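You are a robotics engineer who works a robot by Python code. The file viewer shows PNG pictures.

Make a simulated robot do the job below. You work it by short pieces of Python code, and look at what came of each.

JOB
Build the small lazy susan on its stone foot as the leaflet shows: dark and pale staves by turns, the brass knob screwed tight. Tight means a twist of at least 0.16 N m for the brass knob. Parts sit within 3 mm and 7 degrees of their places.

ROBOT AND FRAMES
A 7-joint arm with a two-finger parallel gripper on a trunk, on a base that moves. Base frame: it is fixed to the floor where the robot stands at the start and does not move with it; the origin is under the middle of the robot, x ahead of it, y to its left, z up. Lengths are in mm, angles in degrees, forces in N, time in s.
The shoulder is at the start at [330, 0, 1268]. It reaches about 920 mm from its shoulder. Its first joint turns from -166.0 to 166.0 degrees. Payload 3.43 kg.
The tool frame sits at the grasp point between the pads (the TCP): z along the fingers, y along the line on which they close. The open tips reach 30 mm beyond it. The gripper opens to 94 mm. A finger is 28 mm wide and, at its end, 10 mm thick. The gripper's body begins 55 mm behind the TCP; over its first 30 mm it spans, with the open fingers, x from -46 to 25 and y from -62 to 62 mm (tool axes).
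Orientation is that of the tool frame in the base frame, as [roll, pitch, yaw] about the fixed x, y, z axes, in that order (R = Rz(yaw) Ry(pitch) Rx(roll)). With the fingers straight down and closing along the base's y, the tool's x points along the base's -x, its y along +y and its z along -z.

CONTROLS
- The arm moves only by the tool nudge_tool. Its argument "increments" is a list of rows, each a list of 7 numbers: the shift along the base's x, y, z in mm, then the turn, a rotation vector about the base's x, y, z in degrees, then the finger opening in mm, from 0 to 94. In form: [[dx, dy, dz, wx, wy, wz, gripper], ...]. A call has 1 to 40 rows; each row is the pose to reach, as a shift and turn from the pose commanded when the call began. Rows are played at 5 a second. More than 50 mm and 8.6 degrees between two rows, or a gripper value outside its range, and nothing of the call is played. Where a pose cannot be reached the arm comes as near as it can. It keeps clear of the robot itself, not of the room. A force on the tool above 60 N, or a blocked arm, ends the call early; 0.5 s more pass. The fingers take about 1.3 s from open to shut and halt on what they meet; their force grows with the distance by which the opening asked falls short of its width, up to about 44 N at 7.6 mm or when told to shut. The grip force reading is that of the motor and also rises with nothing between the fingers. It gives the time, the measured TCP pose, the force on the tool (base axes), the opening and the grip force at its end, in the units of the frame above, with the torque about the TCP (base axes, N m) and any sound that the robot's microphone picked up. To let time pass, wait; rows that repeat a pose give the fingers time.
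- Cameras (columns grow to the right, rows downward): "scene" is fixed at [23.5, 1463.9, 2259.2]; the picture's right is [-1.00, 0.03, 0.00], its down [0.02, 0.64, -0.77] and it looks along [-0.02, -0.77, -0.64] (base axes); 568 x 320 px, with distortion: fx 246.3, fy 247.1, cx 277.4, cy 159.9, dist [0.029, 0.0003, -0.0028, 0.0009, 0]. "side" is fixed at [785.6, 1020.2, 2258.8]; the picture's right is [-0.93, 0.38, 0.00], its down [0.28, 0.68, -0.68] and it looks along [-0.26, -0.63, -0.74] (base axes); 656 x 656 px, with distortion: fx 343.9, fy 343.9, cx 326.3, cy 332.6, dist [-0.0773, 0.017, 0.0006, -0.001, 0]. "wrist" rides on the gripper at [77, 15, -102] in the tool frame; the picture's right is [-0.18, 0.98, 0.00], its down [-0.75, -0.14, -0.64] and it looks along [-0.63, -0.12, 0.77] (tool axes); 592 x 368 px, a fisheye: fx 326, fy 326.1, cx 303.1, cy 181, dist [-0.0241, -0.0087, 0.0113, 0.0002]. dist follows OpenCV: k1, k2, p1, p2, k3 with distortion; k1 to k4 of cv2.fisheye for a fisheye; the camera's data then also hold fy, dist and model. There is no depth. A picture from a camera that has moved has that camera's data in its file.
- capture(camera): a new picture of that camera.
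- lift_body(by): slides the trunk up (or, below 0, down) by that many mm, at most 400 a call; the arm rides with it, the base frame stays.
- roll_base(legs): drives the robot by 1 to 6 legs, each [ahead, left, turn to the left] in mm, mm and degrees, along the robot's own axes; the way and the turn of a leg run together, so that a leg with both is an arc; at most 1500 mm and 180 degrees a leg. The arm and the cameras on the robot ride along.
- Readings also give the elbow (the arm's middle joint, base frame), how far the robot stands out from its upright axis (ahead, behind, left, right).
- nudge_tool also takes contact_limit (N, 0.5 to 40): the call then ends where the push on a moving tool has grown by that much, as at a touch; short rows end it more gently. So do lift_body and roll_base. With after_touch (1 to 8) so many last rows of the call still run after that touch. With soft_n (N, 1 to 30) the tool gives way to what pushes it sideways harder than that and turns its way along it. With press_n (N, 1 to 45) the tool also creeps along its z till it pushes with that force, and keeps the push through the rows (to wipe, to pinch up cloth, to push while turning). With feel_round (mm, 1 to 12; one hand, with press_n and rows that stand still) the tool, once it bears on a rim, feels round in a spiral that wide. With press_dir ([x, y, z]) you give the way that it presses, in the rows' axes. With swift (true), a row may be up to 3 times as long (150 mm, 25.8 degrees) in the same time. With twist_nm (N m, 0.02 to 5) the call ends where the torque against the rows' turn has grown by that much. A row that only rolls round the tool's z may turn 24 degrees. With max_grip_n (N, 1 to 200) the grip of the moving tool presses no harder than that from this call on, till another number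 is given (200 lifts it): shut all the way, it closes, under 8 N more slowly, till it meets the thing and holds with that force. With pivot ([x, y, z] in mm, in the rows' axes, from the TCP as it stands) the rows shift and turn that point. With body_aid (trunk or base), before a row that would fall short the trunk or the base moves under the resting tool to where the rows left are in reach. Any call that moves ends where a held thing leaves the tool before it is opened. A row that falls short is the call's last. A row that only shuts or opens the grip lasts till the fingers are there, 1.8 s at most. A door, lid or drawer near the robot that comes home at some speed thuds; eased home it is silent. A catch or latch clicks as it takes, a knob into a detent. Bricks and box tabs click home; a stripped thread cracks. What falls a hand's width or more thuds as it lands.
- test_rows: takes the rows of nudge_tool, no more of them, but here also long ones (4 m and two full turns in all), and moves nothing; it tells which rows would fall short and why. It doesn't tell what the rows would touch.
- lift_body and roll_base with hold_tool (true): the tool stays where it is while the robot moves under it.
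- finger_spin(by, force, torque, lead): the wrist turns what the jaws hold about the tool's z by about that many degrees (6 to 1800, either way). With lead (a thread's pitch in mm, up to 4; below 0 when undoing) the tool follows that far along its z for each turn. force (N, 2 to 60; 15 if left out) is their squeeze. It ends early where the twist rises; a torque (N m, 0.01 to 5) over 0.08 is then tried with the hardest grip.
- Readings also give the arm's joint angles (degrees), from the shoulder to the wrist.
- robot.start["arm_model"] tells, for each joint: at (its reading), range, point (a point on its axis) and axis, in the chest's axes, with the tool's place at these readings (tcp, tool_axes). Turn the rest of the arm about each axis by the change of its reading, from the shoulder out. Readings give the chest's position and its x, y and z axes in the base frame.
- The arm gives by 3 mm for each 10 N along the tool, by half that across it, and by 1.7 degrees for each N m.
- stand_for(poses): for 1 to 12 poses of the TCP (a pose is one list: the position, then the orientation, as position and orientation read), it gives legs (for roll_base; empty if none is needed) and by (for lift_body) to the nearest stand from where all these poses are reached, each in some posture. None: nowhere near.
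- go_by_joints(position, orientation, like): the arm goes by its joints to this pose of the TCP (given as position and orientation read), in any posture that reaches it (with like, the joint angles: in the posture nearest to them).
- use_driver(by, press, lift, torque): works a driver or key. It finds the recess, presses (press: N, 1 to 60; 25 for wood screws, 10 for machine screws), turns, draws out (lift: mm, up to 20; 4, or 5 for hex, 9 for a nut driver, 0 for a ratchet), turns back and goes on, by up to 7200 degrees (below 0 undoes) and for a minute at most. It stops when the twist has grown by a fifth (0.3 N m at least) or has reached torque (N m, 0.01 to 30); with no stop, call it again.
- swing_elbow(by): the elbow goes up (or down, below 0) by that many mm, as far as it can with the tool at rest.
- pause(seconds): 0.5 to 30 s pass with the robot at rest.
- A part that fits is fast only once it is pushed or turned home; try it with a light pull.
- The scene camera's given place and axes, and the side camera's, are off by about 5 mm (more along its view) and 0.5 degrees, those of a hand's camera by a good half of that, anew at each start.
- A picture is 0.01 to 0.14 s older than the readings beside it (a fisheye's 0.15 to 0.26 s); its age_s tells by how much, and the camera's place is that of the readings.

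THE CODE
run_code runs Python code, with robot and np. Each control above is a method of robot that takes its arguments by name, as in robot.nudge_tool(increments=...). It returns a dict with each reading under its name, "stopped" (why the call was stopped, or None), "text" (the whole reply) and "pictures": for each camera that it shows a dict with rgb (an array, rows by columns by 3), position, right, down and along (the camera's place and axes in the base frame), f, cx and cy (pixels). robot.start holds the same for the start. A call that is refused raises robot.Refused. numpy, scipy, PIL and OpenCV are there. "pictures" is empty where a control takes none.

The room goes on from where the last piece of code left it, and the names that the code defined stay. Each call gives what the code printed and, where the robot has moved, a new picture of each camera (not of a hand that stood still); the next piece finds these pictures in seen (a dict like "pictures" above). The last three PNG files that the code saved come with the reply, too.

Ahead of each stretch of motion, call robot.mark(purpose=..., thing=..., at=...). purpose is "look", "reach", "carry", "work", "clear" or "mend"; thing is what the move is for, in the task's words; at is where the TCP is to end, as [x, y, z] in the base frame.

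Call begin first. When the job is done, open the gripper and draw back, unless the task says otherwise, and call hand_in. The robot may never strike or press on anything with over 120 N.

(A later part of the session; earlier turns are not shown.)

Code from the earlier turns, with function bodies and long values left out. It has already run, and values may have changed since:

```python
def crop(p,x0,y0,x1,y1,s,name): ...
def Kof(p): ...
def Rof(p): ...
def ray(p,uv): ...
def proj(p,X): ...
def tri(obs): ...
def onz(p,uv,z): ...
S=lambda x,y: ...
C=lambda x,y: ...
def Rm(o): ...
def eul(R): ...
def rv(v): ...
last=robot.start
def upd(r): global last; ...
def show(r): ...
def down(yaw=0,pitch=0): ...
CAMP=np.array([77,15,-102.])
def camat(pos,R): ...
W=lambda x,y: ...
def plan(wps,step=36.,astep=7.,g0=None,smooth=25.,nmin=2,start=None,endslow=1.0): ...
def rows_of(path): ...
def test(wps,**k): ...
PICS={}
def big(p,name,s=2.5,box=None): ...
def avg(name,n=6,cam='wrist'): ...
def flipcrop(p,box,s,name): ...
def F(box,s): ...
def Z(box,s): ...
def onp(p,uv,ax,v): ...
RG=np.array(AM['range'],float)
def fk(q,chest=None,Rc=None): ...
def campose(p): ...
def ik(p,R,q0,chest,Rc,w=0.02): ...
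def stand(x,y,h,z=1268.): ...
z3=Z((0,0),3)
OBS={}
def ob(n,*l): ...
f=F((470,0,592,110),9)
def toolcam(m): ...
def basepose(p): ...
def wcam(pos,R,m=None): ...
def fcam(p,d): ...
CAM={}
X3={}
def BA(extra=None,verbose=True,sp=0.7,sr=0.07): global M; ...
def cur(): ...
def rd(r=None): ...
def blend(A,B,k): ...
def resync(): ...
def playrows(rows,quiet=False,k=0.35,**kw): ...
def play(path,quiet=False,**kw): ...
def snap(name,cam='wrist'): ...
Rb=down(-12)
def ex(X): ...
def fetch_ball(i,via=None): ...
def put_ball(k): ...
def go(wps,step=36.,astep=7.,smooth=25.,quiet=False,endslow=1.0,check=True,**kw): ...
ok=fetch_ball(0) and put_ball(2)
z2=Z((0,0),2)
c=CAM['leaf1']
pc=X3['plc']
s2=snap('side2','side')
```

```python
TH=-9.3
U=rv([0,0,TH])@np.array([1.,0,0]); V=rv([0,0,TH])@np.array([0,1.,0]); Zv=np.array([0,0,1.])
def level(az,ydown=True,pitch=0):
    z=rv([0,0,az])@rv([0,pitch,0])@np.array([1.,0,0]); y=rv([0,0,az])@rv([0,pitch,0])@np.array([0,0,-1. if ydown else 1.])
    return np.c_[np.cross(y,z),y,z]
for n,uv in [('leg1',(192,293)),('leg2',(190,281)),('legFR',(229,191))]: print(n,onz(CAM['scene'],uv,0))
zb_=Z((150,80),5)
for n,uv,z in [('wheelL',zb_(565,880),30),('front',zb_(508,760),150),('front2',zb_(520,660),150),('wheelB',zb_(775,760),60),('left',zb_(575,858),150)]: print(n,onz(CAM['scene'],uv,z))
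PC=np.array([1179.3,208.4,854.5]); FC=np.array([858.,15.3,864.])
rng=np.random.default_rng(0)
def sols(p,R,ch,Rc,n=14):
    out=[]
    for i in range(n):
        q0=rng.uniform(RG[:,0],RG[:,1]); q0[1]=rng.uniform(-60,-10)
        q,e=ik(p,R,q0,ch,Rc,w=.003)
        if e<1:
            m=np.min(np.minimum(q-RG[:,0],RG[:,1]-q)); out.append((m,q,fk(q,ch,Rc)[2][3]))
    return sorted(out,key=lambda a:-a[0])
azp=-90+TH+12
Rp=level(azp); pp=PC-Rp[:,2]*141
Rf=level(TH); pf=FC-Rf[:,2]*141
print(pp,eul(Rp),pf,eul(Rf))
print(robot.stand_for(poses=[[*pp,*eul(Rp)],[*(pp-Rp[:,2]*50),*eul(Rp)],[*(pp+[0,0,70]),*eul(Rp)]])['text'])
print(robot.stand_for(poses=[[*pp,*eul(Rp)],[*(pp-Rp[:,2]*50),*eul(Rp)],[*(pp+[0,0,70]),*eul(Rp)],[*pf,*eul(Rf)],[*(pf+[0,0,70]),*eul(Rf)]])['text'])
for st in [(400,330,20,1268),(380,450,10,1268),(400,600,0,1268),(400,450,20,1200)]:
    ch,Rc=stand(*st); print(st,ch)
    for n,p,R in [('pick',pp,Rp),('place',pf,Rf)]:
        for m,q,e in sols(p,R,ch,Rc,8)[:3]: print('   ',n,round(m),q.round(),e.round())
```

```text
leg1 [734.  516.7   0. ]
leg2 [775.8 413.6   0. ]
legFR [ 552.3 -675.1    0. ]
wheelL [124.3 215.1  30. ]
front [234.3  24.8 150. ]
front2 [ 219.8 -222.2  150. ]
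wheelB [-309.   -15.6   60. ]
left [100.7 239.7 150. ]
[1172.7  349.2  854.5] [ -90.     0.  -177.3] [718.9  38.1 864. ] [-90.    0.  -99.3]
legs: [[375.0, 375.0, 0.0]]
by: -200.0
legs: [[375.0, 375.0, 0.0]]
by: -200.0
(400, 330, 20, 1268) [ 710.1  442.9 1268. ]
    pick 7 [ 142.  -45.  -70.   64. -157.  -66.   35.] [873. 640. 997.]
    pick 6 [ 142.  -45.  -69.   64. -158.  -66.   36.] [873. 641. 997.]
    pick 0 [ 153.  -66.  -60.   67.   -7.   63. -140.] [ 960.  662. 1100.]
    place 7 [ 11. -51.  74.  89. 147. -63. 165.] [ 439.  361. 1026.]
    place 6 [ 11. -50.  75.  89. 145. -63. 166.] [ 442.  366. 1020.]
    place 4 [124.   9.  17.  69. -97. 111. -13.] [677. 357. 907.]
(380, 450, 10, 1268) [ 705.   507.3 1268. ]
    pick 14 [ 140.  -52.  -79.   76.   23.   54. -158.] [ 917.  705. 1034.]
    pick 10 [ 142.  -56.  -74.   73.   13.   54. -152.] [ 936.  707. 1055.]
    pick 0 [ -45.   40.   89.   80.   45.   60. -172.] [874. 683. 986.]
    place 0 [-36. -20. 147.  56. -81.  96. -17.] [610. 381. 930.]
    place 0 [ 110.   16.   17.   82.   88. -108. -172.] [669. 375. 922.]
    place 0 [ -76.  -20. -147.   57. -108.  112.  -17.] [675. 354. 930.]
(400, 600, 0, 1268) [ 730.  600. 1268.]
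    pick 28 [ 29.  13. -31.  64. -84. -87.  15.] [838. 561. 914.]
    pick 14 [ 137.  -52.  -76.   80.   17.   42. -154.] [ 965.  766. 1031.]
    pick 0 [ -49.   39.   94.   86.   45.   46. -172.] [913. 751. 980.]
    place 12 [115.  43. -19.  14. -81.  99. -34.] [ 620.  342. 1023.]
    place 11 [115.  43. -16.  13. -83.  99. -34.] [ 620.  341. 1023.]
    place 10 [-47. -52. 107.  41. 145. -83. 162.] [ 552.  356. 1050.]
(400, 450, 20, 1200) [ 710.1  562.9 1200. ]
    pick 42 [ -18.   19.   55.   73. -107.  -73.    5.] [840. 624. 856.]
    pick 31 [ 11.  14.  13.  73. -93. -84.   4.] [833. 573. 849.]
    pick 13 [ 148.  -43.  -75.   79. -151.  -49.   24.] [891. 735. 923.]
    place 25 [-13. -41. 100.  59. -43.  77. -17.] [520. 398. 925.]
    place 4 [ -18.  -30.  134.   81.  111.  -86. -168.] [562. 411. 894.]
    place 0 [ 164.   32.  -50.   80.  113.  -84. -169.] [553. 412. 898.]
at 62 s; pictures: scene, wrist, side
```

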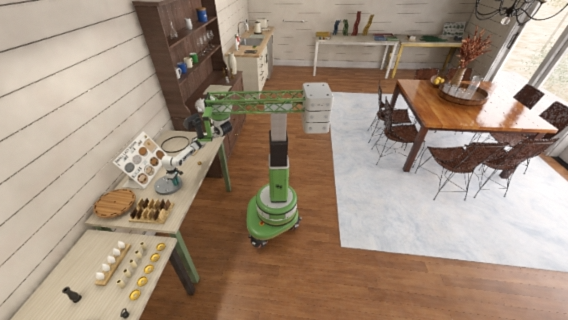

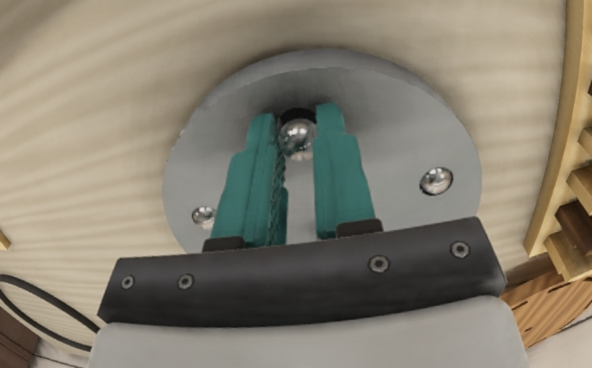

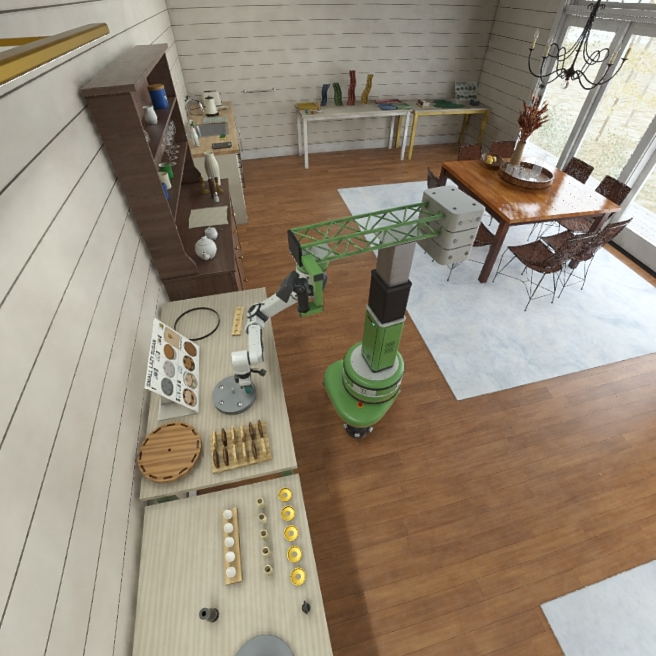

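```python
I3=np.eye(3)
p_,R_,P0_,A0_=fk(np.zeros(7),np.zeros(3),I3); print(p_,np.round(R_,2),P0_,np.round(A0_,2),sep='\n')
from scipy.optimize import brentq
def rot(a,d):
    t=np.radians(d); K=np.array([[0,-a[2],a[1]],[a[2],0,-a[0]],[-a[1],a[0],0]]); return I3+np.sin(t)*K+(1-np.cos(t))*K@K
A0=np.round(A0_); E0=P0_[3].copy(); W0=P0_[5].copy(); TW=p_-W0; RT0=np.round(R_)
J4=np.linspace(0,150,301); D4=np.array([np.linalg.norm(E0+rot(A0[3],j)@(W0-E0)) for j in J4]); i0=D4.argmax(); print(J4[i0],D4[i0],D4[-7])
def dec(R,a,b,s):
    # R=rot(a,q1)rot(b,q2)rot(a,q3)
    c=np.cross(a,b); v=R@a; q2=s*np.degrees(np.arccos(np.clip(v@a,-1,1)))
    v0=rot(b,q2)@a; q1=np.degrees(np.arctan2(a@np.cross(v0,v),v0@v-(v0@a)*(v@a)))
    Rr=(rot(a,q1)@rot(b,q2)).T@R; w=Rr@b; return q1,q2,np.degrees(np.arctan2(w@c,w@b))
def aik(p,R,ch,Rc,psi,s2=-1,s6=-1):
    Rt=Rc.T@R@RT0.T; w=Rc.T@(p-ch)-Rt@TW; d=np.linalg.norm(w)
    if d>D4[i0] or d<D4[-1]: return None
    j4=np.interp(d,D4[i0:][::-1],J4[i0:][::-1]); R4=rot(A0[3],j4); w0=E0+R4@(W0-E0)
    def fr(w,e):
        a=w/np.linalg.norm(w); b=e-a*(a@e); b/=np.linalg.norm(b); return np.c_[a,b,np.cross(a,b)]
    Ru=rot(w/d,psi)@fr(w,np.array([-.001,0,-1.]))@fr(w0,E0*[1,0,1] if abs(A0[3][1])>.5 else E0*[0,1,1]).T
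    q=np.r_[dec(Ru,A0[0],A0[1],s2),j4,dec((Ru@R4).T@Rt,A0[4],A0[5],s6)]
    return q,ch+Rc@Ru@E0
def marg(q): return np.min(np.minimum(q-RG[:,0],RG[:,1]-q))
def best(p,R,ch,Rc,s2=-1,s6=-1,psis=np.arange(-100,101,5),zmin=930):
    o=[]
    for ps in psis:
        a=aik(p,R,ch,Rc,ps,s2,s6)
        if a is None: return (-99,0,None,None)
        if a[1][2]>=zmin: o.append((marg(a[0]),ps,*a))
    return max(o,key=lambda t:t[0]) if o else (-99,0,None,None)
ch=np.array(last['chest position']); Rc=np.array(last['chest axes']).T
print(last['joint angles'],last['elbow'])
for ps in (-60,-45,45,60): print(ps,aik(*cur(),ch,Rc,ps))
for s2 in(-1,1):
  for s6 in(-1,1):
    print('branch',s2,s6)
    for y in (300,400,500,600,700,800):
        b=[best(pp,Rp,*stand(380+(y-400)*.16,y,0),s2,s6)][0]
        print('  ',y,round(b[0]),b[1],None if b[2] is None else (b[2].round(),b[3].round()))
```

```text
[  -0.1  -64.5 -904.8]
[[-1.  0.  0.]
 [ 0.  1.  0.]
 [-0.  0. -1.]]
[[  -0.1    0.1  100.2]
 [  -0.1    0.1    0.2]
 [  -0.1    0.1 -111. ]
 [  37.4    0.1 -370.8]
 [  -0.1    0.  -476.1]
 [  -0.1  -64.5 -699.8]
 [  -0.1  -64.5 -769.8]]
[[ 0. -0. -1.]
 [-0. -1.  0.]
 [ 0. -0. -1.]
 [-0. -1.  0.]
 [ 0.  0. -1.]
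 [-0. -1. -0.]
 [ 0.  0. -1.]]
12.5 706.7925186327165 281.11766235432543
[-143.3, -51.0, 84.4, 118.6, 52.7, -103.6, 91.2] [631.5, -272.8, 1032.4]
-60 (array([-144.8,  -54.2,   78.6,  109.1,   52.7,  -92.3,   88.8]), array([ 642.9, -273.6, 1045.2]))
-45 (array([-145.9,  -42.6,   88.8,  109.1,   44. , -103.1,   81.8]), array([ 607.9, -242.3,  994.7]))
45 (array([ 102.7,  -40.5, -111.3,  109.1,  -43.3, -118.1,    2.4]), array([469.3, 104.7, 995. ]))
60 (array([ 101.1,  -52. , -100.6,  109.1,  -55.4, -109.8,   -8.4]), array([ 473.3,  151.5, 1045.5]))
branch -1 -1
   300 18 75 (array([ 122.,  -48., -105.,   47., -137.,  -97.,   18.]), array([ 875.,  519., 1027.]))
   400 28 55 (array([ 118.,  -37., -107.,   66., -126.,  -87.,   10.]), array([851., 588., 978.]))
   500 36 45 (array([ 120.,  -30., -105.,   75., -120.,  -77.,    6.]), array([854., 649., 951.]))
   600 36 45 (array([ 128.,  -29.,  -99.,   79., -122.,  -63.,    6.]), array([886., 724., 947.]))
   700 20 45 (array([ 144.,  -29., -102.,   77., -123.,  -50.,    7.]), array([932., 781., 949.]))
   800 34 -25 (array([-107.,  -23.,  107.,   70.,  -70.,  -81.,   12.]), array([853., 663., 930.]))
branch -1 1
   300 13 85 (array([ 123.,  -52.,  -96.,   47.,   34.,   93., -159.]), array([ 884.,  528., 1042.]))
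   400 13 85 (array([ 121.,  -52.,  -83.,   66.,   27.,   73., -159.]), array([ 890.,  631., 1038.]))
   500 13 85 (array([ 126.,  -53.,  -76.,   75.,   22.,   57., -156.]), array([ 926.,  712., 1035.]))
   600 16 80 (array([ 135.,  -50.,  -77.,   79.,   21.,   45., -155.]), array([ 965.,  770., 1022.]))
   700 15 75 (array([ 149.,  -47.,  -81.,   77.,   19.,   35., -153.]), array([1005.,  808., 1011.]))
   800 18 -60 (array([-100.,  -42.,   72.,   70.,  138.,   97., -154.]), array([852., 573., 983.]))
branch 1 -1
   300 20 80 (array([ -58.,   50.,   79.,   47., -141.,  -95.,   20.]), array([ 879.,  524., 1035.]))
   400 31 60 (array([ -62.,   40.,   78.,   66., -131.,  -84.,   11.]), array([856., 597., 987.]))
   500 40 50 (array([ -60.,   33.,   80.,   75., -124.,  -74.,    7.]), array([861., 661., 960.]))
   600 47 40 (array([ -52.,   26.,   77.,   79., -117.,  -66.,    4.]), array([877., 712., 939.]))
   700 50 35 (array([ -35.,   24.,   69.,   77., -114.,  -56.,    4.]), array([910., 762., 933.]))
   800 57 25 (array([  -5.,   21.,   44.,   70., -107.,  -52.,    5.]), array([931., 787., 930.]))
branch 1 1
   300 18 100 (array([ -56.,   58.,   97.,   47.,   21.,   89., -154.]), array([ 900.,  535., 1065.]))
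   400 21 100 (array([ -55.,   59.,  108.,   66.,   12.,   69., -151.]), array([ 917.,  638., 1070.]))
   500 26 100 (array([ -49.,   60.,  113.,   75.,    4.,   54., -146.]), array([ 959.,  714., 1071.]))
   600 32 100 (array([ -37.,   60.,  115.,   79.,   -8.,   41., -136.]), array([1012.,  764., 1071.]))
   700 36 90 (array([ -27.,   55.,  108.,   77.,   -7.,   32., -136.]), array([1040.,  802., 1047.]))
   800 43 90 (array([ -10.,   55.,  104.,   70.,  -21.,   27., -124.]), array([1074.,  816., 1048.]))
at 62 s; pictures: none, as the robot has not moved
```

```python
def fkf(q):
    R=I3; t=np.zeros(3); pts=np.zeros((7,3)); axs=np.zeros((7,3))
    for i in range(7):
        pts[i]=R@P0_[i]+t; axs[i]=R@A0[i]; Ri=rot(A0[i],q[i]); t=R@(P0_[i]-Ri@P0_[i])+t; R=R@Ri
    return R@p_+t,R@RT0,pts,axs
def lg(R):
    v=np.array([R[2,1]-R[1,2],R[0,2]-R[2,0],R[1,0]-R[0,1]])/2; s=np.linalg.norm(v); return v*(np.arctan2(s,(np.trace(R)-1)/2)/max(s,1e-9))
def nik(p,R,ch,Rc,q,it=25,null=0.,ez=None):
    p=Rc.T@(p-ch); R=Rc.T@R; q=np.array(q,float)
    for k in range(it):
        a,b,pts,axs=fkf(q); e=np.r_[(p-a)/300,lg(R@b.T)]
        J=np.r_[np.cross(axs,a-pts).T/300,axs.T]; Ji=J.T@np.linalg.inv(J@J.T+1e-4*np.eye(6)); dq=np.degrees(Ji@e)
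        if null and k<it-3:
            g=np.exp(-(q-RG[:,0])/10)-np.exp(-(RG[:,1]-q)/10)
            if ez: g=g+np.exp(min(3,(ez-ch[2]-pts[3,2])/25))*np.r_[np.cross(axs[:3],pts[3]-pts[:3])[:,2]/300,0,0,0,0]
            dq+=np.clip(null*(np.eye(7)-Ji@J)@g,-3,3)
        q+=dq/max(1,np.abs(dq).max()/15)
        if not null and np.linalg.norm(e)<2e-4: break
    return q,np.linalg.norm(e)*300,ch+fkf(q)[2]@Rc.T
def fam(p,R,ch,Rc,s2=-1,s6=-1,psis=np.arange(-90,91,10)):
    o=[]
    for ps in psis:
        a=aik(p,R,ch,Rc,ps,s2,s6)
        if a is None: a=aik(p+(ch-p)*.08,R,ch,Rc,ps,s2,s6)
        if a is None: continue
        q,e,pts=nik(p,R,ch,Rc,a[0]); q=(q+180)%360-180
        if e<1: o.append((marg(q),ps,q,pts[3]))
    return o
def best(p,R,ch,Rc,s2=-1,s6=-1,psis=np.arange(-90,91,10),zmin=935):
    o=[a for a in fam(p,R,ch,Rc,s2,s6,psis) if a[3][2]>=zmin]
    return max(o,key=lambda t:t[0]) if o else (-99,0,np.zeros(7),np.zeros(3))
print(nik(*cur(),ch,Rc,last['joint angles'])[:2])
for s2,ps in((-1,np.arange(-90,0,10)),(-1,np.arange(10,91,10)),(1,np.arange(-90,91,10))):
    print('branch',s2,ps[0])
    for y in (300,400,500,600,700,800):
      for hh in (0,-20):
        b=best(pp,Rp,*stand(400+(y-400)*.16,y,hh),s2,-1,ps)
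        print('  ',y,hh,round(b[0]),b[1],b[2].round(),b[3].round())
```

```text
(array([-143.6,  -51. ,   84.5,  118.4,   52.7, -103.5,   91.3]), np.float64(0.004245318400284523))
branch -1 -90
   300 0 -9 -10 [ 165.  -28.  145.   43.  -57. -124.   28.] [904. 374. 956.]
   300 -20 -99 0 [0. 0. 0. 0. 0. 0. 0.] [0. 0. 0.]
   400 0 -12 -30 [-157.  -26.  103.   61.  -47. -127.   25.] [903. 365. 940.]
   400 -20 -10 -10 [ 142.  -30.  145.   39.  -54. -125.   29.] [908. 373. 964.]
   500 0 -7 -40 [-130.  -29.   82.   71.  -45. -122.   25.] [889. 388. 942.]
   500 -20 -15 -30 [ 179.  -27.  105.   59.  -45. -127.   26.] [906. 362. 943.]
   600 0 5 -40 [-111.  -29.   77.   73.  -51. -110.   22.] [860. 450. 941.]
   600 -20 -8 -40 [-153.  -30.   83.   70.  -44. -123.   25.] [892. 383. 943.]
   700 0 19 -40 [-100.  -31.   79.   71.  -55.  -96.   22.] [845. 526. 945.]
   700 -20 4 -40 [-134.  -29.   78.   73.  -51. -111.   22.] [863. 442. 941.]
   800 0 38 -30 [-97. -28.  96.  63. -65. -77.  21.] [853. 630. 942.]
   800 -20 17 -40 [-121.  -30.   79.   71.  -55.  -98.   22.] [846. 516. 945.]
branch -1 10
   300 0 23 80 [ 119.  -42.  -91.   45. -140.  -92.   31.] [865. 499. 991.]
   300 -20 -99 0 [0. 0. 0. 0. 0. 0. 0.] [0. 0. 0.]
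   400 0 33 60 [ 115.  -31.  -94.   61. -127.  -82.   23.] [846. 560. 952.]
   400 -20 20 80 [ 101.  -42.  -94.   41. -139.  -95.   32.] [869. 483. 994.]
   500 0 34 60 [ 116.  -29.  -83.   70. -130.  -68.   22.] [855. 642. 941.]
   500 -20 31 60 [  96.  -32.  -96.   58. -127.  -84.   24.] [847. 549. 955.]
   600 0 21 70 [ 125.  -32.  -72.   76. -143.  -49.   29.] [899. 734. 949.]
   600 -20 35 60 [  96.  -29.  -85.   69. -129.  -70.   22.] [852. 631. 942.]
   700 0 13 70 [ 141.  -31.  -75.   75. -151.  -37.   35.] [941. 787. 945.]
   700 -20 32 60 [ 103.  -27.  -80.   73. -132.  -56.   24.] [879. 705. 936.]
   800 0 2 90 [162. -41. -70.  80. 157. -22.  73.] [1027.  840.  980.]
   800 -20 14 70 [ 119.  -31.  -75.   75. -150.  -39.   34.] [935. 781. 945.]
branch 1 -90
   300 0 23 80 [ -61.   42.   89.   45. -140.  -92.   31.] [865. 499. 991.]
   300 -20 -99 0 [0. 0. 0. 0. 0. 0. 0.] [0. 0. 0.]
   400 0 33 60 [ -65.   31.   86.   60. -127.  -82.   23.] [846. 560. 952.]
   400 -20 20 80 [ -79.   42.   86.   41. -139.  -95.   32.] [869. 483. 994.]
   500 0 34 60 [ -64.   29.   97.   70. -130.  -68.   22.] [855. 642. 941.]
   500 -20 31 60 [ -84.   32.   84.   58. -127.  -84.   24.] [847. 549. 955.]
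   600 0 21 70 [ -55.   32.  108.   76. -143.  -49.   29.] [899. 734. 949.]
   600 -20 35 60 [ -84.   29.   95.   69. -129.  -70.   22.] [852. 631. 942.]
   700 0 19 -40 [  80.   31. -101.   71.  -55.  -96.   22.] [845. 526. 945.]
   700 -20 32 60 [ -77.   27.  100.   73. -132.  -56.   24.] [879. 705. 936.]
   800 0 38 -30 [ 83.  28. -84.  63. -65. -77.  21.] [853. 630. 942.]
   800 -20 17 -40 [  59.   30. -101.   71.  -55.  -98.   22.] [846. 516. 945.]
at 62 s; pictures: none, as the robot has not moved
```

```python
def links(q,ch,Rc):
    a,b,pts,axs=fkf(q); w5=pts[5]-axs[5]*64.5   # where forearm axis meets joint 6
    return dict(tcp=ch+Rc@a,elb=ch+Rc@pts[3],w5=ch+Rc@w5,w7=ch+Rc@pts[5],R=Rc@b)
print({k:v for k,v in links(np.array(last['joint angles']),ch,Rc).items() if k!='R'})
chP,RcP=stand(400,420,0)
for m,ps,q,e in fam(pp,Rp,chP,RcP,1,-1,np.arange(40,121,20)): 
    l=links(q,chP,RcP); print(round(m),ps,q.round(),l['elb'].round(),l['w5'].round(),l['w7'].round())
print('pre')
ppre=np.array([1080,400,990.])+(ch-chP)*[1,1,0]; Rpre=level(azp,pitch=25)
for m,ps,q,e in fam(ppre,Rpre,ch,Rc,1,-1,np.arange(40,121,20)): 
    l=links(q,ch,Rc); print(round(m),ps,q.round(),l['elb'].round(),l['w5'].round(),l['w7'].round())
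print('place')
for st in [(90,150,0),(90,50,0),(30,100,0),(90,250,0)]:
  c_,R__=stand(*st); print(st)
  for s6 in (-1,1):
    o=fam(pf,Rf,c_,R__,1,s6,np.arange(-90,121,30))
    for m,ps,q,e in o:
        l=links(q,c_,R__)
        if m>0: print('  ',s6,round(m),ps,q.round(),l['elb'].round(),l['w5'].round(),l['w7'].round())
```

```text
{'tcp': array([784.7,  28. , 882.2]), 'elb': array([ 631.1, -273.7, 1032.1]), 'w5': array([ 721.4,   40.2, 1087.2]), 'w7': array([ 784.8,   28.1, 1087.2])}
27 40 [ -59.   23.   68.   61. -114.  -88.   19.] [842. 538. 933.] [1142.  553.  794.] [1163.  554.  855.]
35 60 [ -64.   31.   88.   62. -128.  -80.   23.] [846. 576. 950.] [1138.  553.  795.] [1163.  554.  855.]
19 80 [ -65.   40.  104.   65. -145.  -72.   30.] [859. 614. 977.] [1131.  553.  799.] [1163.  554.  855.]
0 100 [ -63.   50.  119.   69. -164.  -65.   40.] [ 883.  646. 1014.] [1122.  552.  805.] [1163.  554.  855.]
-10 120 [-58.  60. 133.  74. 174. -62.  53.] [ 918.  665. 1060.] [1111.  552.  816.] [1163.  554.  855.]
pre
20 40 [-89.  28.  81. 107. -95. -95. -19.] [419.  47. 944.] [ 741.   60. 1021.] [ 721.   33. 1077.]
36 60 [ -91.   43.   95.  107. -105.  -79.  -16.] [413. 117. 993.] [ 738.   60. 1021.] [ 721.   33. 1077.]
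39 80 [ -89.   57.  106.  108. -117.  -64.  -10.] [ 422.  173. 1058.] [ 731.   61. 1019.] [ 721.   33. 1077.]
30 100 [ -85.   71.  117.  110. -133.  -50.    2.] [ 444.  209. 1132.] [ 718.   60. 1018.] [ 721.   33. 1077.]
7 120 [ -79.   85.  129.  115. -157.  -38.   22.] [ 481.  222. 1214.] [ 696.   57. 1022.] [ 721.   33. 1077.]
place
(90, 150, 0)
(90, 50, 0)
(30, 100, 0)
(90, 250, 0)
   -1 8 -60 [ 140.   53. -139.  105. -134.  -26.   80.] [ 224.   52. 1020.] [506.   9. 853.] [517.  71. 864.]
at 62 s; pictures: none, as the robot has not moved
```

```python
def listing(p,R,st,psis=np.arange(-120,121,20),mmin=5):
    c_,R__=stand(*st)
    for s2 in (-1,1):
      for s6 in (-1,1):
        o=[(m,ps,q,links(q,c_,R__)) for m,ps,q,e in fam(p,R,c_,R__,s2,s6,psis) if m>mmin]
        o=[a for a in o if a[3]['elb'][2]>930]
        for sg in (-1,1):
            oo=[a for a in o if a[1]*sg>=0]
            if oo:
                m,ps,q,l=max(oo,key=lambda a:a[0]); print('   ',s2,s6,round(m),[int(a[1]) for a in oo],q.round(),l['elb'].round(),l['w5'].round())
for yd in (True,False):
    print('ydown',yd)
    for st in [(400,420,0),(440,700,0)]:
        print(' pick',st); listing(pp,level(azp,yd),st)
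    for st in [(90,150,0),(0,100,0),(90,330,0)]:
        print(' place',st); listing(pf,level(TH,yd),st)
```

```text
ydown True
 pick (400, 420, 0)
    -1 -1 35 [40, 60, 80] [ 116.  -31.  -92.   62. -128.  -80.   23.] [846. 576. 950.] [1138.  553.  795.]
    -1 1 9 [80, 100] [ 116.  -50.  -79.   79.   31.   64. -163.] [ 885.  656. 1024.] [1182.  555.  916.]
    1 -1 35 [40, 60, 80] [ -64.   31.   88.   62. -128.  -80.   23.] [846. 576. 950.] [1138.  553.  795.]
    1 1 22 [80, 100, 120] [ -49.   68.  125.   70.  -11.   64. -136.] [ 973.  656. 1112.] [1208.  556.  901.]
 pick (440, 700, 0)
    -1 -1 19 [-60, -40] [-102.  -31.   81.   70.  -54.  -96.   22.] [846. 527. 947.] [1139.  553.  795.]
    -1 -1 21 [60, 100, 120] [ 143.  -26.  -86.   72. -139.  -42.   28.] [920. 767. 933.] [1133.  553.  798.]
    -1 1 15 [80, 100] [ 149.  -50.  -76.   82.    9.   30. -146.] [1026.  814. 1023.] [1199.  556.  908.]
    1 -1 19 [-60, -40] [ 78.  31. -99.  70. -54. -96.  22.] [846. 527. 947.] [1139.  553.  795.]
    1 -1 25 [60, 100, 120] [ -37.   26.   94.   72. -139.  -42.   28.] [920. 767. 933.] [1133.  553.  798.]
    1 1 5 [-120] [  45.   76. -142.   74. -153.  110. -122.] [1037.  468. 1152.] [1218.  557.  889.]
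    1 1 31 [80, 100, 120] [ -23.   60.  116.   74.  -26.   37. -123.] [1071.  793. 1069.] [1217.  557.  889.]
 place (90, 150, 0)
    -1 -1 19 [-100, -80, -60, -40] [ -32.  -47.   26.  110. -126.  -27.   59.] [218.   3. 991.] [508.  17. 831.]
    -1 1 29 [-80, -60, -40, -20, 0] [ 43. -37.  -6. 109. -63.  33. -35.] [281. 287. 950.] [523. 108. 811.]
    -1 1 29 [0, 20, 40, 60, 80, 100] [ 43. -37.  -6. 109. -63.  33. -35.] [281. 287. 950.] [523. 108. 811.]
 place (0, 100, 0)
    -1 -1 36 [-80, -60, -40, -20, 0] [ -26.  -30.   24.  105. -125.  -18.   48.] [196.  17. 930.] [509.  24. 821.]
    -1 -1 36 [0, 20, 100] [ -26.  -30.   24.  105. -125.  -18.   48.] [196.  17. 930.] [509.  24. 821.]
    -1 1 9 [-80, -20, 0] [  42.  -32.  -22.  125.   62.  -16. -163.] [216. 222. 935.] [520.  90. 925.]
    -1 1 34 [0, 20, 40, 60, 80, 100] [ 55. -32. -27. 104. -67.  24. -40.] [247. 249. 936.] [523. 112. 815.]
 place (90, 330, 0)
    -1 1 24 [-80, -60] [-26. -42.  38. 109.  17.  15. -82.] [227. 211. 972.] [527. 134. 855.]
    -1 1 7 [60] [ 157.  -35.  -44.   94. -118.   99.  -20.] [604. 379. 948.] [520.  93. 804.]
    1 -1 12 [-80] [ 127.   61. -135.   95. -126.  -35.   86.] [ 254.   65. 1066.] [506.   8. 859.]
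    1 1 7 [-80, -60] [ 145.   50. -140.  115.   59.   17. -117.] [ 217.  156. 1008.] [526. 128. 893.]
    1 1 11 [60] [ -23.   35.  136.   94. -118.   99.  -20.] [604. 379. 948.] [520.  93. 804.]
ydown False
 pick (400, 420, 0)
    -1 -1 19 [40, 60, 80] [ 115.  -40.  -76.   65. -145.  -72. -150.] [859. 614. 977.] [1131.  553.  799.]
    -1 1 31 [40, 60, 80, 100] [ 114.  -24. -111.   84.   68.   84.   -3.] [829. 556. 935.] [1159.  554.  919.]
    1 -1 19 [40, 60, 80] [ -65.   40.  104.   65. -145.  -72. -150.] [859. 614. 977.] [1131.  553.  799.]
    1 1 46 [40, 60, 80, 100, 120] [-64.  50. 101.  79.  31.  64.  17.] [ 885.  656. 1024.] [1182.  555.  916.]
 pick (440, 700, 0)
    -1 -1 14 [-60, -40] [-102.  -31.   81.   70.  -54.  -96. -158.] [846. 527. 947.] [1139.  553.  795.]
    -1 -1 20 [60, 100, 120] [ 143.  -26.  -86.   72. -139.  -42. -152.] [920. 767. 933.] [1133.  553.  798.]
    -1 1 13 [-40] [-100.  -37.   84.   90.  127.  102.    3.] [845. 492. 968.] [1167.  554.  919.]
    -1 1 26 [40, 60, 80, 100] [138. -25. -94.  92.  69.  42.  -5.] [915. 778. 934.] [1157.  554.  919.]
    1 -1 14 [-60, -40] [  78.   31.  -99.   70.  -54.  -96. -158.] [846. 527. 947.] [1139.  553.  795.]
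    1 -1 20 [60, 100, 120] [ -37.   26.   94.   72. -139.  -42. -152.] [920. 767. 933.] [1133.  553.  798.]
    1 1 13 [-120, -40] [ 80.  37. -96.  90. 127. 102.   3.] [845. 492. 968.] [1167.  554.  919.]
    1 1 55 [40, 60, 80, 100, 120] [-42.  25.  86.  92.  69.  42.  -5.] [915. 778. 934.] [1157.  554.  919.]
 place (90, 150, 0)
    -1 -1 19 [-100, -80, -60, -40, 0] [ -32.  -47.   26.  110. -126.  -27. -121.] [218.   3. 991.] [508.  17. 831.]
    -1 -1 17 [0, 20, 40, 60, 80] [107. -49. -22. 130.  74. -82.  -6.] [510. 389. 996.] [516.  65. 928.]
    -1 1 27 [-80, -60, -40, -20, 0] [ 43. -37.  -6. 109. -63.  33. 145.] [281. 287. 950.] [523. 108. 811.]
    -1 1 27 [0, 20, 40, 60, 80, 100] [ 43. -37.  -6. 109. -63.  33. 145.] [281. 287. 950.] [523. 108. 811.]
 place (0, 100, 0)
    -1 -1 36 [-80, -60, -40, -20, 0] [ -26.  -30.   24.  105. -125.  -18. -132.] [196.  17. 930.] [509.  24. 821.]
    -1 -1 36 [0, 20, 40, 60, 80, 100] [ -26.  -30.   24.  105. -125.  -18. -132.] [196.  17. 930.] [509.  24. 821.]
    -1 1 22 [-80, -60, -40, -20, 0] [ 42. -32. -22. 125.  62. -16.  17.] [216. 222. 935.] [520.  90. 925.]
    -1 1 32 [0, 20, 40, 60, 80, 100] [ 55. -32. -27. 104. -67.  24. 140.] [247. 249. 936.] [523. 112. 815.]
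 place (90, 330, 0)
    -1 -1 24 [-40] [-25. -42.  54. 114. 135. -15. -13.] [223. 207. 977.] [514.  57. 927.]
    -1 -1 21 [40] [143. -29. -48. 116.  69. -91.   5.] [564. 405. 933.] [518.  77. 928.]
    -1 1 24 [-80, -60] [-26. -42.  38. 109.  17.  15.  98.] [227. 211. 972.] [527. 134. 855.]
    -1 1 7 [60] [ 157.  -35.  -44.   94. -118.   99.  160.] [604. 379. 948.] [520.  93. 804.]
    1 -1 12 [-80, -40] [ 127.   61. -135.   95. -126.  -35.  -94.] [ 254.   65. 1066.] [506.   8. 859.]
    1 -1 15 [40, 60] [-37.  29. 132. 116.  69. -91.   5.] [564. 405. 933.] [518.  77. 928.]
    1 1 7 [-80, -60] [ 145.   50. -140.  115.   59.   17.   63.] [ 217.  156. 1008.] [526. 128. 893.]
    1 1 11 [60] [ -23.   35.  136.   94. -118.   99.  160.] [604. 379. 948.] [520.  93. 804.]
at 62 s; pictures: none, as the robot has not moved
```

```python
Rp=level(azp,False); pp=PC-Rp[:,2]*138.5
for st in [(400,420,0),(340,420,0),(330,360,0),(300,450,0)]:
    c_,R__=stand(*st); print(st)
    for m,ps,q,e in fam(pp,Rp,c_,R__,1,1,[40,60,80]):
        l=links(q,c_,R__); print('   pick',round(m),ps,q.round(),l['elb'].round(),l['w5'].round())
    for da in (-15,-30):
        Rf=level(TH+da,False); pf=FC-Rf[:,2]*138.5+[0,0,6]
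        for m,ps,q,e in fam(pf,Rf,c_,R__,1,-1,[-60,-30,30,60,90]):
            l=links(q,c_,R__)
            if m>0: print('   place',da,round(m),ps,q.round(),l['elb'].round(),l['w5'].round())
```

```text
(400, 420, 0)
   pick 31 40 [-66.  24.  70.  85.  68.  84.  -3.] [829. 555. 935.] [1160.  551.  919.]
   pick 43 60 [-68.  38.  88.  83.  51.  72.   5.] [849. 617. 975.] [1169.  552.  919.]
   pick 46 80 [-64.  50. 101.  79.  31.  64.  17.] [ 886.  655. 1024.] [1182.  552.  916.]
   place -15 26 -30 [-138.   26. -120.  111.  110.  -73.    8.] [601. 492. 926.] [549. 165. 934.]
   place -30 11 -60 [-153.   51. -133.  119.  142.  -29.  -19.] [ 475.  519. 1015.] [579. 216. 931.]
   place -30 2 -30 [-112.   31. -145.  123.  104.  -58.    7.] [647. 566. 935.] [597. 239. 934.]
(340, 420, 0)
   pick 28 40 [-44.  29.  49.  69.  68.  87.   0.] [835. 541. 956.] [1164.  552.  919.]
   pick 38 60 [-51.  39.  72.  67.  51.  77.   7.] [849. 588. 988.] [1171.  552.  918.]
   pick 44 80 [-51.  50.  89.  63.  32.  71.  17.] [ 877.  617. 1029.] [1182.  552.  916.]
   place -15 18 -30 [-138.   27. -129.  116.  107.  -62.    8.] [541. 496. 927.] [549. 165. 934.]
(330, 360, 0)
   pick 18 40 [-40.  32.  36.  60.  72.  97.   3.] [846. 487. 971.] [1166.  552.  919.]
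   pick 27 60 [-49.  40.  61.  58.  55.  88.   8.] [851. 528. 996.] [1172.  552.  918.]
   pick 33 80 [-50.  49.  80.  54.  37.  82.  16.] [ 870.  556. 1031.] [1181.  552.  916.]
   place -15 6 -60 [-158.   50. -134.  120.  134.  -38.  -13.] [ 402.  435. 1009.] [539. 143. 933.]
   place -15 2 -30 [-118.   31. -145.  123.  105.  -66.    7.] [563. 494. 934.] [548. 164. 934.]
   place -30 1 -60 [-152.   54. -146.  125.  153.  -20.  -38.] [ 402.  471. 1022.] [567. 202. 921.]
(300, 450, 0)
   pick 28 40 [-29.  33.  34.  58.  72.  87.   3.] [841. 541. 974.] [1167.  552.  919.]
   pick 36 60 [-37.  41.  59.  56.  54.  79.   9.] [853. 579. 999.] [1173.  552.  918.]
   pick 41 80 [-39.  49.  78.  52.  34.  74.  17.] [ 876.  601. 1032.] [1182.  552.  916.]
   place -15 11 -30 [-153.   27. -125.  114.  107.  -52.    9.] [481. 490. 928.] [549. 166. 934.]
   place -15 10 30 [  -3.   23.  128.  114.   75. -105.    9.] [753. 427. 917.] [549. 166. 934.]
   place -30 2 -30 [-146.   36. -145.  124.  102.  -23.    8.] [457. 539. 950.] [598. 240. 934.]
   place -30 5 60 [   3.   43.  139.  123.   62. -110.   -2.] [863. 413. 980.] [591. 231. 934.]
at 62 s; pictures: none, as the robot has not moved
```

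```python
for st in [(400,760,0),(440,760,0),(400,830,0),(450,830,0),(450,900,0)]:
    c_,R__=stand(*st); print(st)
    for m,ps,q,e in fam(pp,Rp,c_,R__,-1,1,[-60,-40,-25]):
        l=links(q,c_,R__); print('   pick',round(m),ps,q.round(),l['elb'].round(),l['w5'].round())
for st in [(90,300,0),(50,250,0),(40,200,0),(100,230,0)]:
    c_,R__=stand(*st); print(st)
    for da in (0,-15):
        Rf=level(TH+da,False); pf=FC-Rf[:,2]*138.5+[0,0,6]
        for s6 in (-1,1):
          for m,ps,q,e in fam(pf,Rf,c_,R__,-1,s6,[-60,-40,-20,0,20]):
            l=links(q,c_,R__)
            if m>0 and l['w5'][2]>890: print('   place',da,round(m),ps,q.round(),l['elb'].round(),l['w5'].round())
    for n,p in [('knob',(667,-251,855)),('stud',(858,15,915)),('stave far',(1005,330,960)),('stave near',(775,260,960)),('slot front',(738,35,960)),('slot right',(838,-105,960)),('slot back',(978,0,960))]:
        b=best(np.array(p,float),down(-9),c_,R__,-1,-1,np.arange(-90,-19,10)); print('     ',n,round(b[0]),b[1],b[2].round(),b[3].round())
```

```text
(400, 760, 0)
   pick 14 -60 [-113.  -52.   81.   72.  148.  101.   18.] [ 878.  508. 1036.] [1183.  552.  916.]
   pick 22 -40 [-110.  -40.   97.   75.  130.   93.    7.] [847. 546. 987.] [1171.  552.  918.]
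   pick 32 -25 [-112.  -29.  114.   77.  117.   83.   -0.] [836. 593. 952.] [1163.  552.  919.]
(440, 760, 0)
   pick 13 -60 [-104.  -50.   77.   82.  144.  102.   15.] [ 872.  497. 1025.] [1180.  552.  917.]
   pick 22 -40 [-99. -37.  90.  85. 128.  93.   4.] [842. 543. 974.] [1168.  552.  919.]
   pick 33 -25 [-99. -26. 104.  86. 115.  82.  -3.] [833. 598. 938.] [1160.  551.  919.]
(400, 830, 0)
   pick 12 -60 [-113.  -54.   84.   62.  149.   90.   20.] [ 883.  571. 1048.] [1186.  553.  915.]
   pick 23 -40 [-111.  -43.  102.   65.  132.   83.   10.] [ 858.  602. 1003.] [1175.  552.  918.]
   pick 27 -25 [-115.  -34.  120.   67.  118.   75.    4.] [852. 640. 972.] [1167.  552.  919.]
(450, 830, 0)
   pick 15 -60 [-101.  -51.   81.   75.  144.   92.   17.] [ 871.  557. 1031.] [1181.  552.  916.]
   pick 27 -40 [-98. -39.  96.  78. 128.  83.   6.] [849. 602. 982.] [1170.  552.  919.]
   pick 34 -25 [-100.  -28.  113.   79.  116.   73.   -1.] [848. 651. 948.] [1162.  551.  919.]
(450, 900, 0)
   pick 12 -60 [-104.  -54.   85.   61.  146.   81.   20.] [ 890.  621. 1047.] [1186.  553.  915.]
   pick 23 -40 [-103.  -43.  103.   65.  129.   73.   11.] [ 872.  655. 1003.] [1175.  552.  918.]
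   pick 26 -25 [-106.  -34.  121.   66.  117.   65.    4.] [873. 692. 973.] [1168.  552.  919.]
(90, 300, 0)
   place 0 23 -40 [-24. -43.  50. 117. 139. -11. -18.] [214. 179. 982.] [516.  52. 931.]
   place 0 26 -20 [ 17. -26.  31. 121.  91. -35.  15.] [288. 321. 920.] [522.  87. 932.]
   place 0 26 0 [ 64. -20.   0. 121.  83. -56.  13.] [379. 383. 907.] [521.  85. 933.]
   place 0 26 20 [107. -24. -28. 121.  76. -74.  10.] [471. 409. 915.] [521.  82. 933.]
   place -15 20 0 [ 44. -29.  -1. 127.  70. -20.  21.] [313. 405. 927.] [554. 178. 930.]
   place -15 20 20 [ 78. -31. -18. 127.  73. -40.  10.] [398. 461. 933.] [550. 167. 933.]
   place -15 19 -60 [-33. -47.  35. 127. 108.  30.   8.] [223. 148. 990.] [549. 165. 934.]
   place -15 21 -40 [-17. -40.  33. 126. 114.  15.  -4.] [220. 219. 964.] [543. 153. 934.]
   place -15 24 -20 [ 21. -31.   7. 123.  40.  -3.  53.] [271. 353. 930.] [566. 204. 909.]
      knob 15 -40 [-86. -51. 114.  73.  46. -97. -23.] [ 435.    0. 1047.]
      stud 9 -50 [-103.  -53.  100.  102.   55. -106.   26.] [ 521.   14. 1052.]
      stave far 5 -50 [-148.  -61.  108.   89.   59. -105.   57.] [ 717.  155. 1097.]
      stave near 6 -60 [-108.  -59.   83.  140.   64. -109.   75.] [ 555.   11. 1075.]
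      slot front 5 -60 [ -81.  -61.   88.  129.   65. -107.   36.] [ 409.  -25. 1085.]
      slot right 6 -50 [-100.  -60.  108.   90.   59. -106.   10.] [ 513.  -17. 1095.]
      slot back 6 -40 [-127.  -60.  120.   73.   52. -105.   16.] [ 646.   55. 1100.]
(50, 250, 0)
   place 0 24 -20 [ -8. -33.  30. 123.  77.  -9.  29.] [210. 207. 939.] [524. 102. 926.]
   place 0 24 0 [ 49. -24.   0. 123.  78. -41.  15.] [304. 337. 913.] [522.  87. 932.]
   place 0 24 20 [ 87. -27. -24. 123.  74. -59.  10.] [389. 385. 921.] [521.  82. 933.]
   place 0 24 -60 [ -9. -33.  30. 123.  77.  -8.  29.] [210. 205. 940.] [524. 102. 926.]
   place -15 21 20 [ 65. -32. -22. 126.  65. -23.  15.] [320. 408. 936.] [552. 172. 932.]
   place -15 19 -60 [-54. -47.  35. 127. 111.  51.   6.] [249.  33. 995.] [548. 163. 934.]
   place -15 21 -40 [-31. -38.  31. 126. 112.  31.  -4.] [214. 127. 958.] [543. 153. 934.]
   place -15 21 -20 [-11. -33.  25. 126. 122.  16. -19.] [211. 201. 939.] [536. 138. 931.]
   place -15 21 0 [ 55. -31. -18. 126.  60. -17.  22.] [297. 386. 931.] [555. 179. 930.]
      knob 15 -40 [ -88.  -48.  112.   81.   44. -100.  -15.] [ 402.  -36. 1030.]
      stud 10 -50 [-111.  -54.  101.  100.   55. -105.   32.] [ 523.  -21. 1056.]
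      stave far 2 -40 [-162.  -60.  120.   74.   51. -106.   52.] [ 704.  180. 1098.]
      stave near 6 -60 [-121.  -60.   87.  133.   65. -107.   79.] [ 575.   -7. 1081.]
      slot front 5 -60 [ -91.  -61.   88.  128.   65. -107.   45.] [ 421.  -72. 1086.]
      slot right 6 -50 [-106.  -60.  108.   91.   59. -106.   17.] [ 506.  -55. 1094.]
      slot back 7 -30 [-139.  -59.  130.   66.   43. -107.   15.] [ 647.   56. 1096.]
(40, 200, 0)
   place 0 11 -20 [-23. -38.  39. 121. 153.  -1. -41.] [191. 100. 957.] [512.  29. 919.]
   place 0 21 0 [ 37. -28.  -1. 126.  75. -28.  17.] [256. 286. 924.] [522.  89. 932.]
   place 0 21 20 [ 71. -30. -19. 126.  74. -47.  10.] [331. 353. 930.] [521.  81. 934.]
   place 0 21 -60 [-39. -45.  35. 126. 107.  21.   8.] [197.  31. 984.] [520.  80. 934.]
   place 0 21 -40 [  9. -31.  13. 126.  67. -12.  30.] [213. 217. 930.] [524. 102. 926.]
   place -15 18 -60 [-69. -48.  34. 127. 112.  67.   5.] [297. -45. 997.] [547. 162. 934.]
   place -15 20 -40 [-45. -39.  29. 127. 109.  47.  -2.] [235.  38. 961.] [544. 154. 934.]
   place -15 20 -20 [-17. -33.  19. 127. 111.  27. -12.] [208. 138. 938.] [539. 144. 933.]
   place -15 20 0 [  3. -31.  11. 127. 120.  14. -25.] [210. 201. 931.] [534. 132. 928.]
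   place -15 23 20 [ 49. -33. -25. 124.  39.  -5.  38.] [266. 342. 939.] [561. 193. 921.]
      knob 15 -50 [-81. -51.  98.  93.  51. -98.  -3.] [ 363.  -93. 1038.]
      stud 9 -50 [-115.  -53.  100.  103.   55. -106.   38.] [ 530.  -58. 1052.]
      stave far -2 -50 [-166.  -67.  109.   69.   62.  -98.   58.] [ 715.  149. 1135.]
      stave near 6 -60 [-129.  -60.   88.  130.   65. -107.   85.] [ 602.  -26. 1084.]
      slot front 6 -60 [ -96.  -60.   87.  131.   65. -107.   53.] [ 440. -116. 1083.]
      slot right 7 -50 [-108.  -59.  106.   97.   59. -107.   24.] [ 504.  -95. 1084.]
      slot back 7 -30 [-143.  -57.  130.   69.   43. -108.   20.] [ 645.   25. 1088.]
(100, 230, 0)
   place 0 19 -20 [ 17. -35.  21. 128.  92. -25.  11.] [250. 273. 944.] [521.  83. 933.]
   place 0 19 0 [ 57. -31.   1. 128.  84. -49.  10.] [344. 362. 930.] [521.  81. 934.]
   place 0 19 20 [ 89. -33. -16. 128.  79. -68.   7.] [439. 399. 936.] [520.  78. 934.]
   place 0 21 -60 [-14. -44.  23. 126.  51.   7.  55.] [206. 161. 978.] [528. 123. 907.]
   place -15 16 20 [ 49. -38.  -9. 131.  76. -18.   9.] [302. 386. 954.] [549. 166. 934.]
   place -15 16 -60 [-43. -50.  25. 131. 104.  49.   8.] [ 250.   40. 1003.] [549. 165. 934.]
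   place -15 16 -40 [-18. -43.  20. 131. 102.  27.   1.] [217. 149. 973.] [545. 158. 934.]
   place -15 16 -20 [ 38. -38.  -6. 131.  70. -10.  17.] [277. 356. 952.] [553. 174. 932.]
   place -15 24 0 [ 31. -37. -10. 123.  16.   3.  69.] [268. 336. 949.] [570. 211. 893.]
      knob 15 -50 [-74. -51.  98.  94.  51. -98.  -9.] [ 384.  -59. 1037.]
      stud 7 -50 [-103.  -51.   96.  112.   55. -108.   36.] [ 530.  -46. 1038.]
      stave far 6 -50 [-154.  -60.  108.   90.   59. -105.   64.] [ 742.  120. 1096.]
      stave near 5 -60 [-119.  -59.   82.  142.   64. -109.   87.] [ 614.  -29. 1073.]
      slot front 6 -60 [ -83.  -60.   84.  138.   64. -108.   48.] [ 430.  -90. 1076.]
      slot right 5 -50 [ -98.  -57.  104.  104.   59. -110.   21.] [ 508.  -77. 1072.]
      slot back 5 -40 [-127.  -56.  118.   86.   51. -110.   26.] [ 648.   -2. 1073.]
at 62 s; pictures: none, as the robot has not moved
```

```python
robot.mark(purpose='clear',thing='steel ball',at=[760,-40,960])
playrows([[-1.2,0,-.5,0,0,0,0],[-1.2,0,-.5,0,0,0,29]],quiet=True)
p0,R0=cur()
r=go([(p0+[0,0,35],Rb,31),(np.array([750,-40,965.]),Rb,31)])
p=snap('balls'); big(p,'a.png',3)
ch=np.array(last['chest position']); Rc=np.array(last['chest axes']).T
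SP=np.array([430,790.]); bxy=np.array(last['robot x, y, heading'][:2])
Rpre=level(azp,False,pitch=22); ppreW=np.array([1166,425,965.]); ppre=ppreW-np.r_[SP-bxy,0]
q1=np.array(last['joint angles'])
for m,ps,q,e in fam(ppre,Rpre,ch,Rc,-1,1,[-50,-40,-30,-20,-10]):
    l=links(q,ch,Rc); print('   pre',round(m),ps,q.round(),l['elb'].round(),l['w5'].round())
qpre=fam(ppre,Rpre,ch,Rc,-1,1,[-30])[0][2]
for t in np.linspace(0,1,9):
    l=links(q1+(qpre-q1)*t,ch,Rc); print(l['tcp'].round(),(l['tcp']+l['R']@CAMP).round(),l['elb'].round(),l['w7'].round())
```

```text
{'t': 64.9, 'position': [748.7, -39.3, 964.6], 'orientation': [179.9, 0.1, 168.0], 'wrist_force': [-0.1, -0.1, 0.7], 'wrist_torque': [-0.04, -0.02, 0.0], 'grip_width': 30.4, 'grasp_force': 0.0, 'joint angles': [-132.0, -54.8, 88.7, 135.5, 62.7, -113.4, 94.1], 'elbow': [608.5, -329.0, 1052.5], 'stopped': None}
  > joints allow a turn about the tool's z of: [80.0, -270.0]
  read-pred [-1.3  0.7 -0.4]
   pre 1 -50 [-98. -53.  93. 109. 163. 112.  -6.] [ 459. -421. 1045.] [ 772. -329. 1101.]
   pre 5 -40 [-97. -45.  98. 110. 155. 110. -14.] [ 450. -392. 1010.] [ 763. -329. 1100.]
   pre 9 -30 [-98. -37. 105. 112. 148. 106. -22.] [ 447. -357.  978.] [ 754. -328. 1097.]
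   pre 16 -20 [-101.  -28.  115.  113.  140.   99.  -31.] [ 449. -309.  947.] [ 746. -327. 1093.]
   pre 12 -10 [-114.  -18.  135.  114.  133.   91.  -39.] [ 461. -250.  923.] [ 738. -325. 1088.]
[750. -40. 964.] [ 677.   -9. 1066.] [ 610. -332. 1053.] [ 749.  -40. 1169.]
[756.  34. 976.] [ 688.   -2. 1079.] [ 590. -343. 1043.] [ 770.  -71. 1151.]
[ 789.   77. 1037.] [ 711.   -4. 1099.] [ 569. -351. 1033.] [ 786. -104. 1133.]
[ 851.   59. 1119.] [ 749.  -18. 1125.] [ 548. -357. 1023.] [ 797. -138. 1115.]
[ 922.  -30. 1184.] [ 800.  -54. 1150.] [ 527. -361. 1013.] [ 802. -173. 1098.]
[ 967. -174. 1198.] [ 855. -122. 1164.] [ 506. -363. 1004.] [ 802. -207. 1082.]
[ 961. -330. 1152.] [ 895. -220. 1150.] [ 485. -363.  995.] [ 798. -240. 1067.]
[ 895. -449. 1062.] [ 900. -325. 1097.] [ 466. -361.  986.] [ 790. -273. 1053.]
[ 787. -494.  965.] [ 859. -402. 1017.] [ 447. -357.  978.] [ 778. -305. 1042.]
at 65 s; pictures: scene, wrist, side, a.png
```

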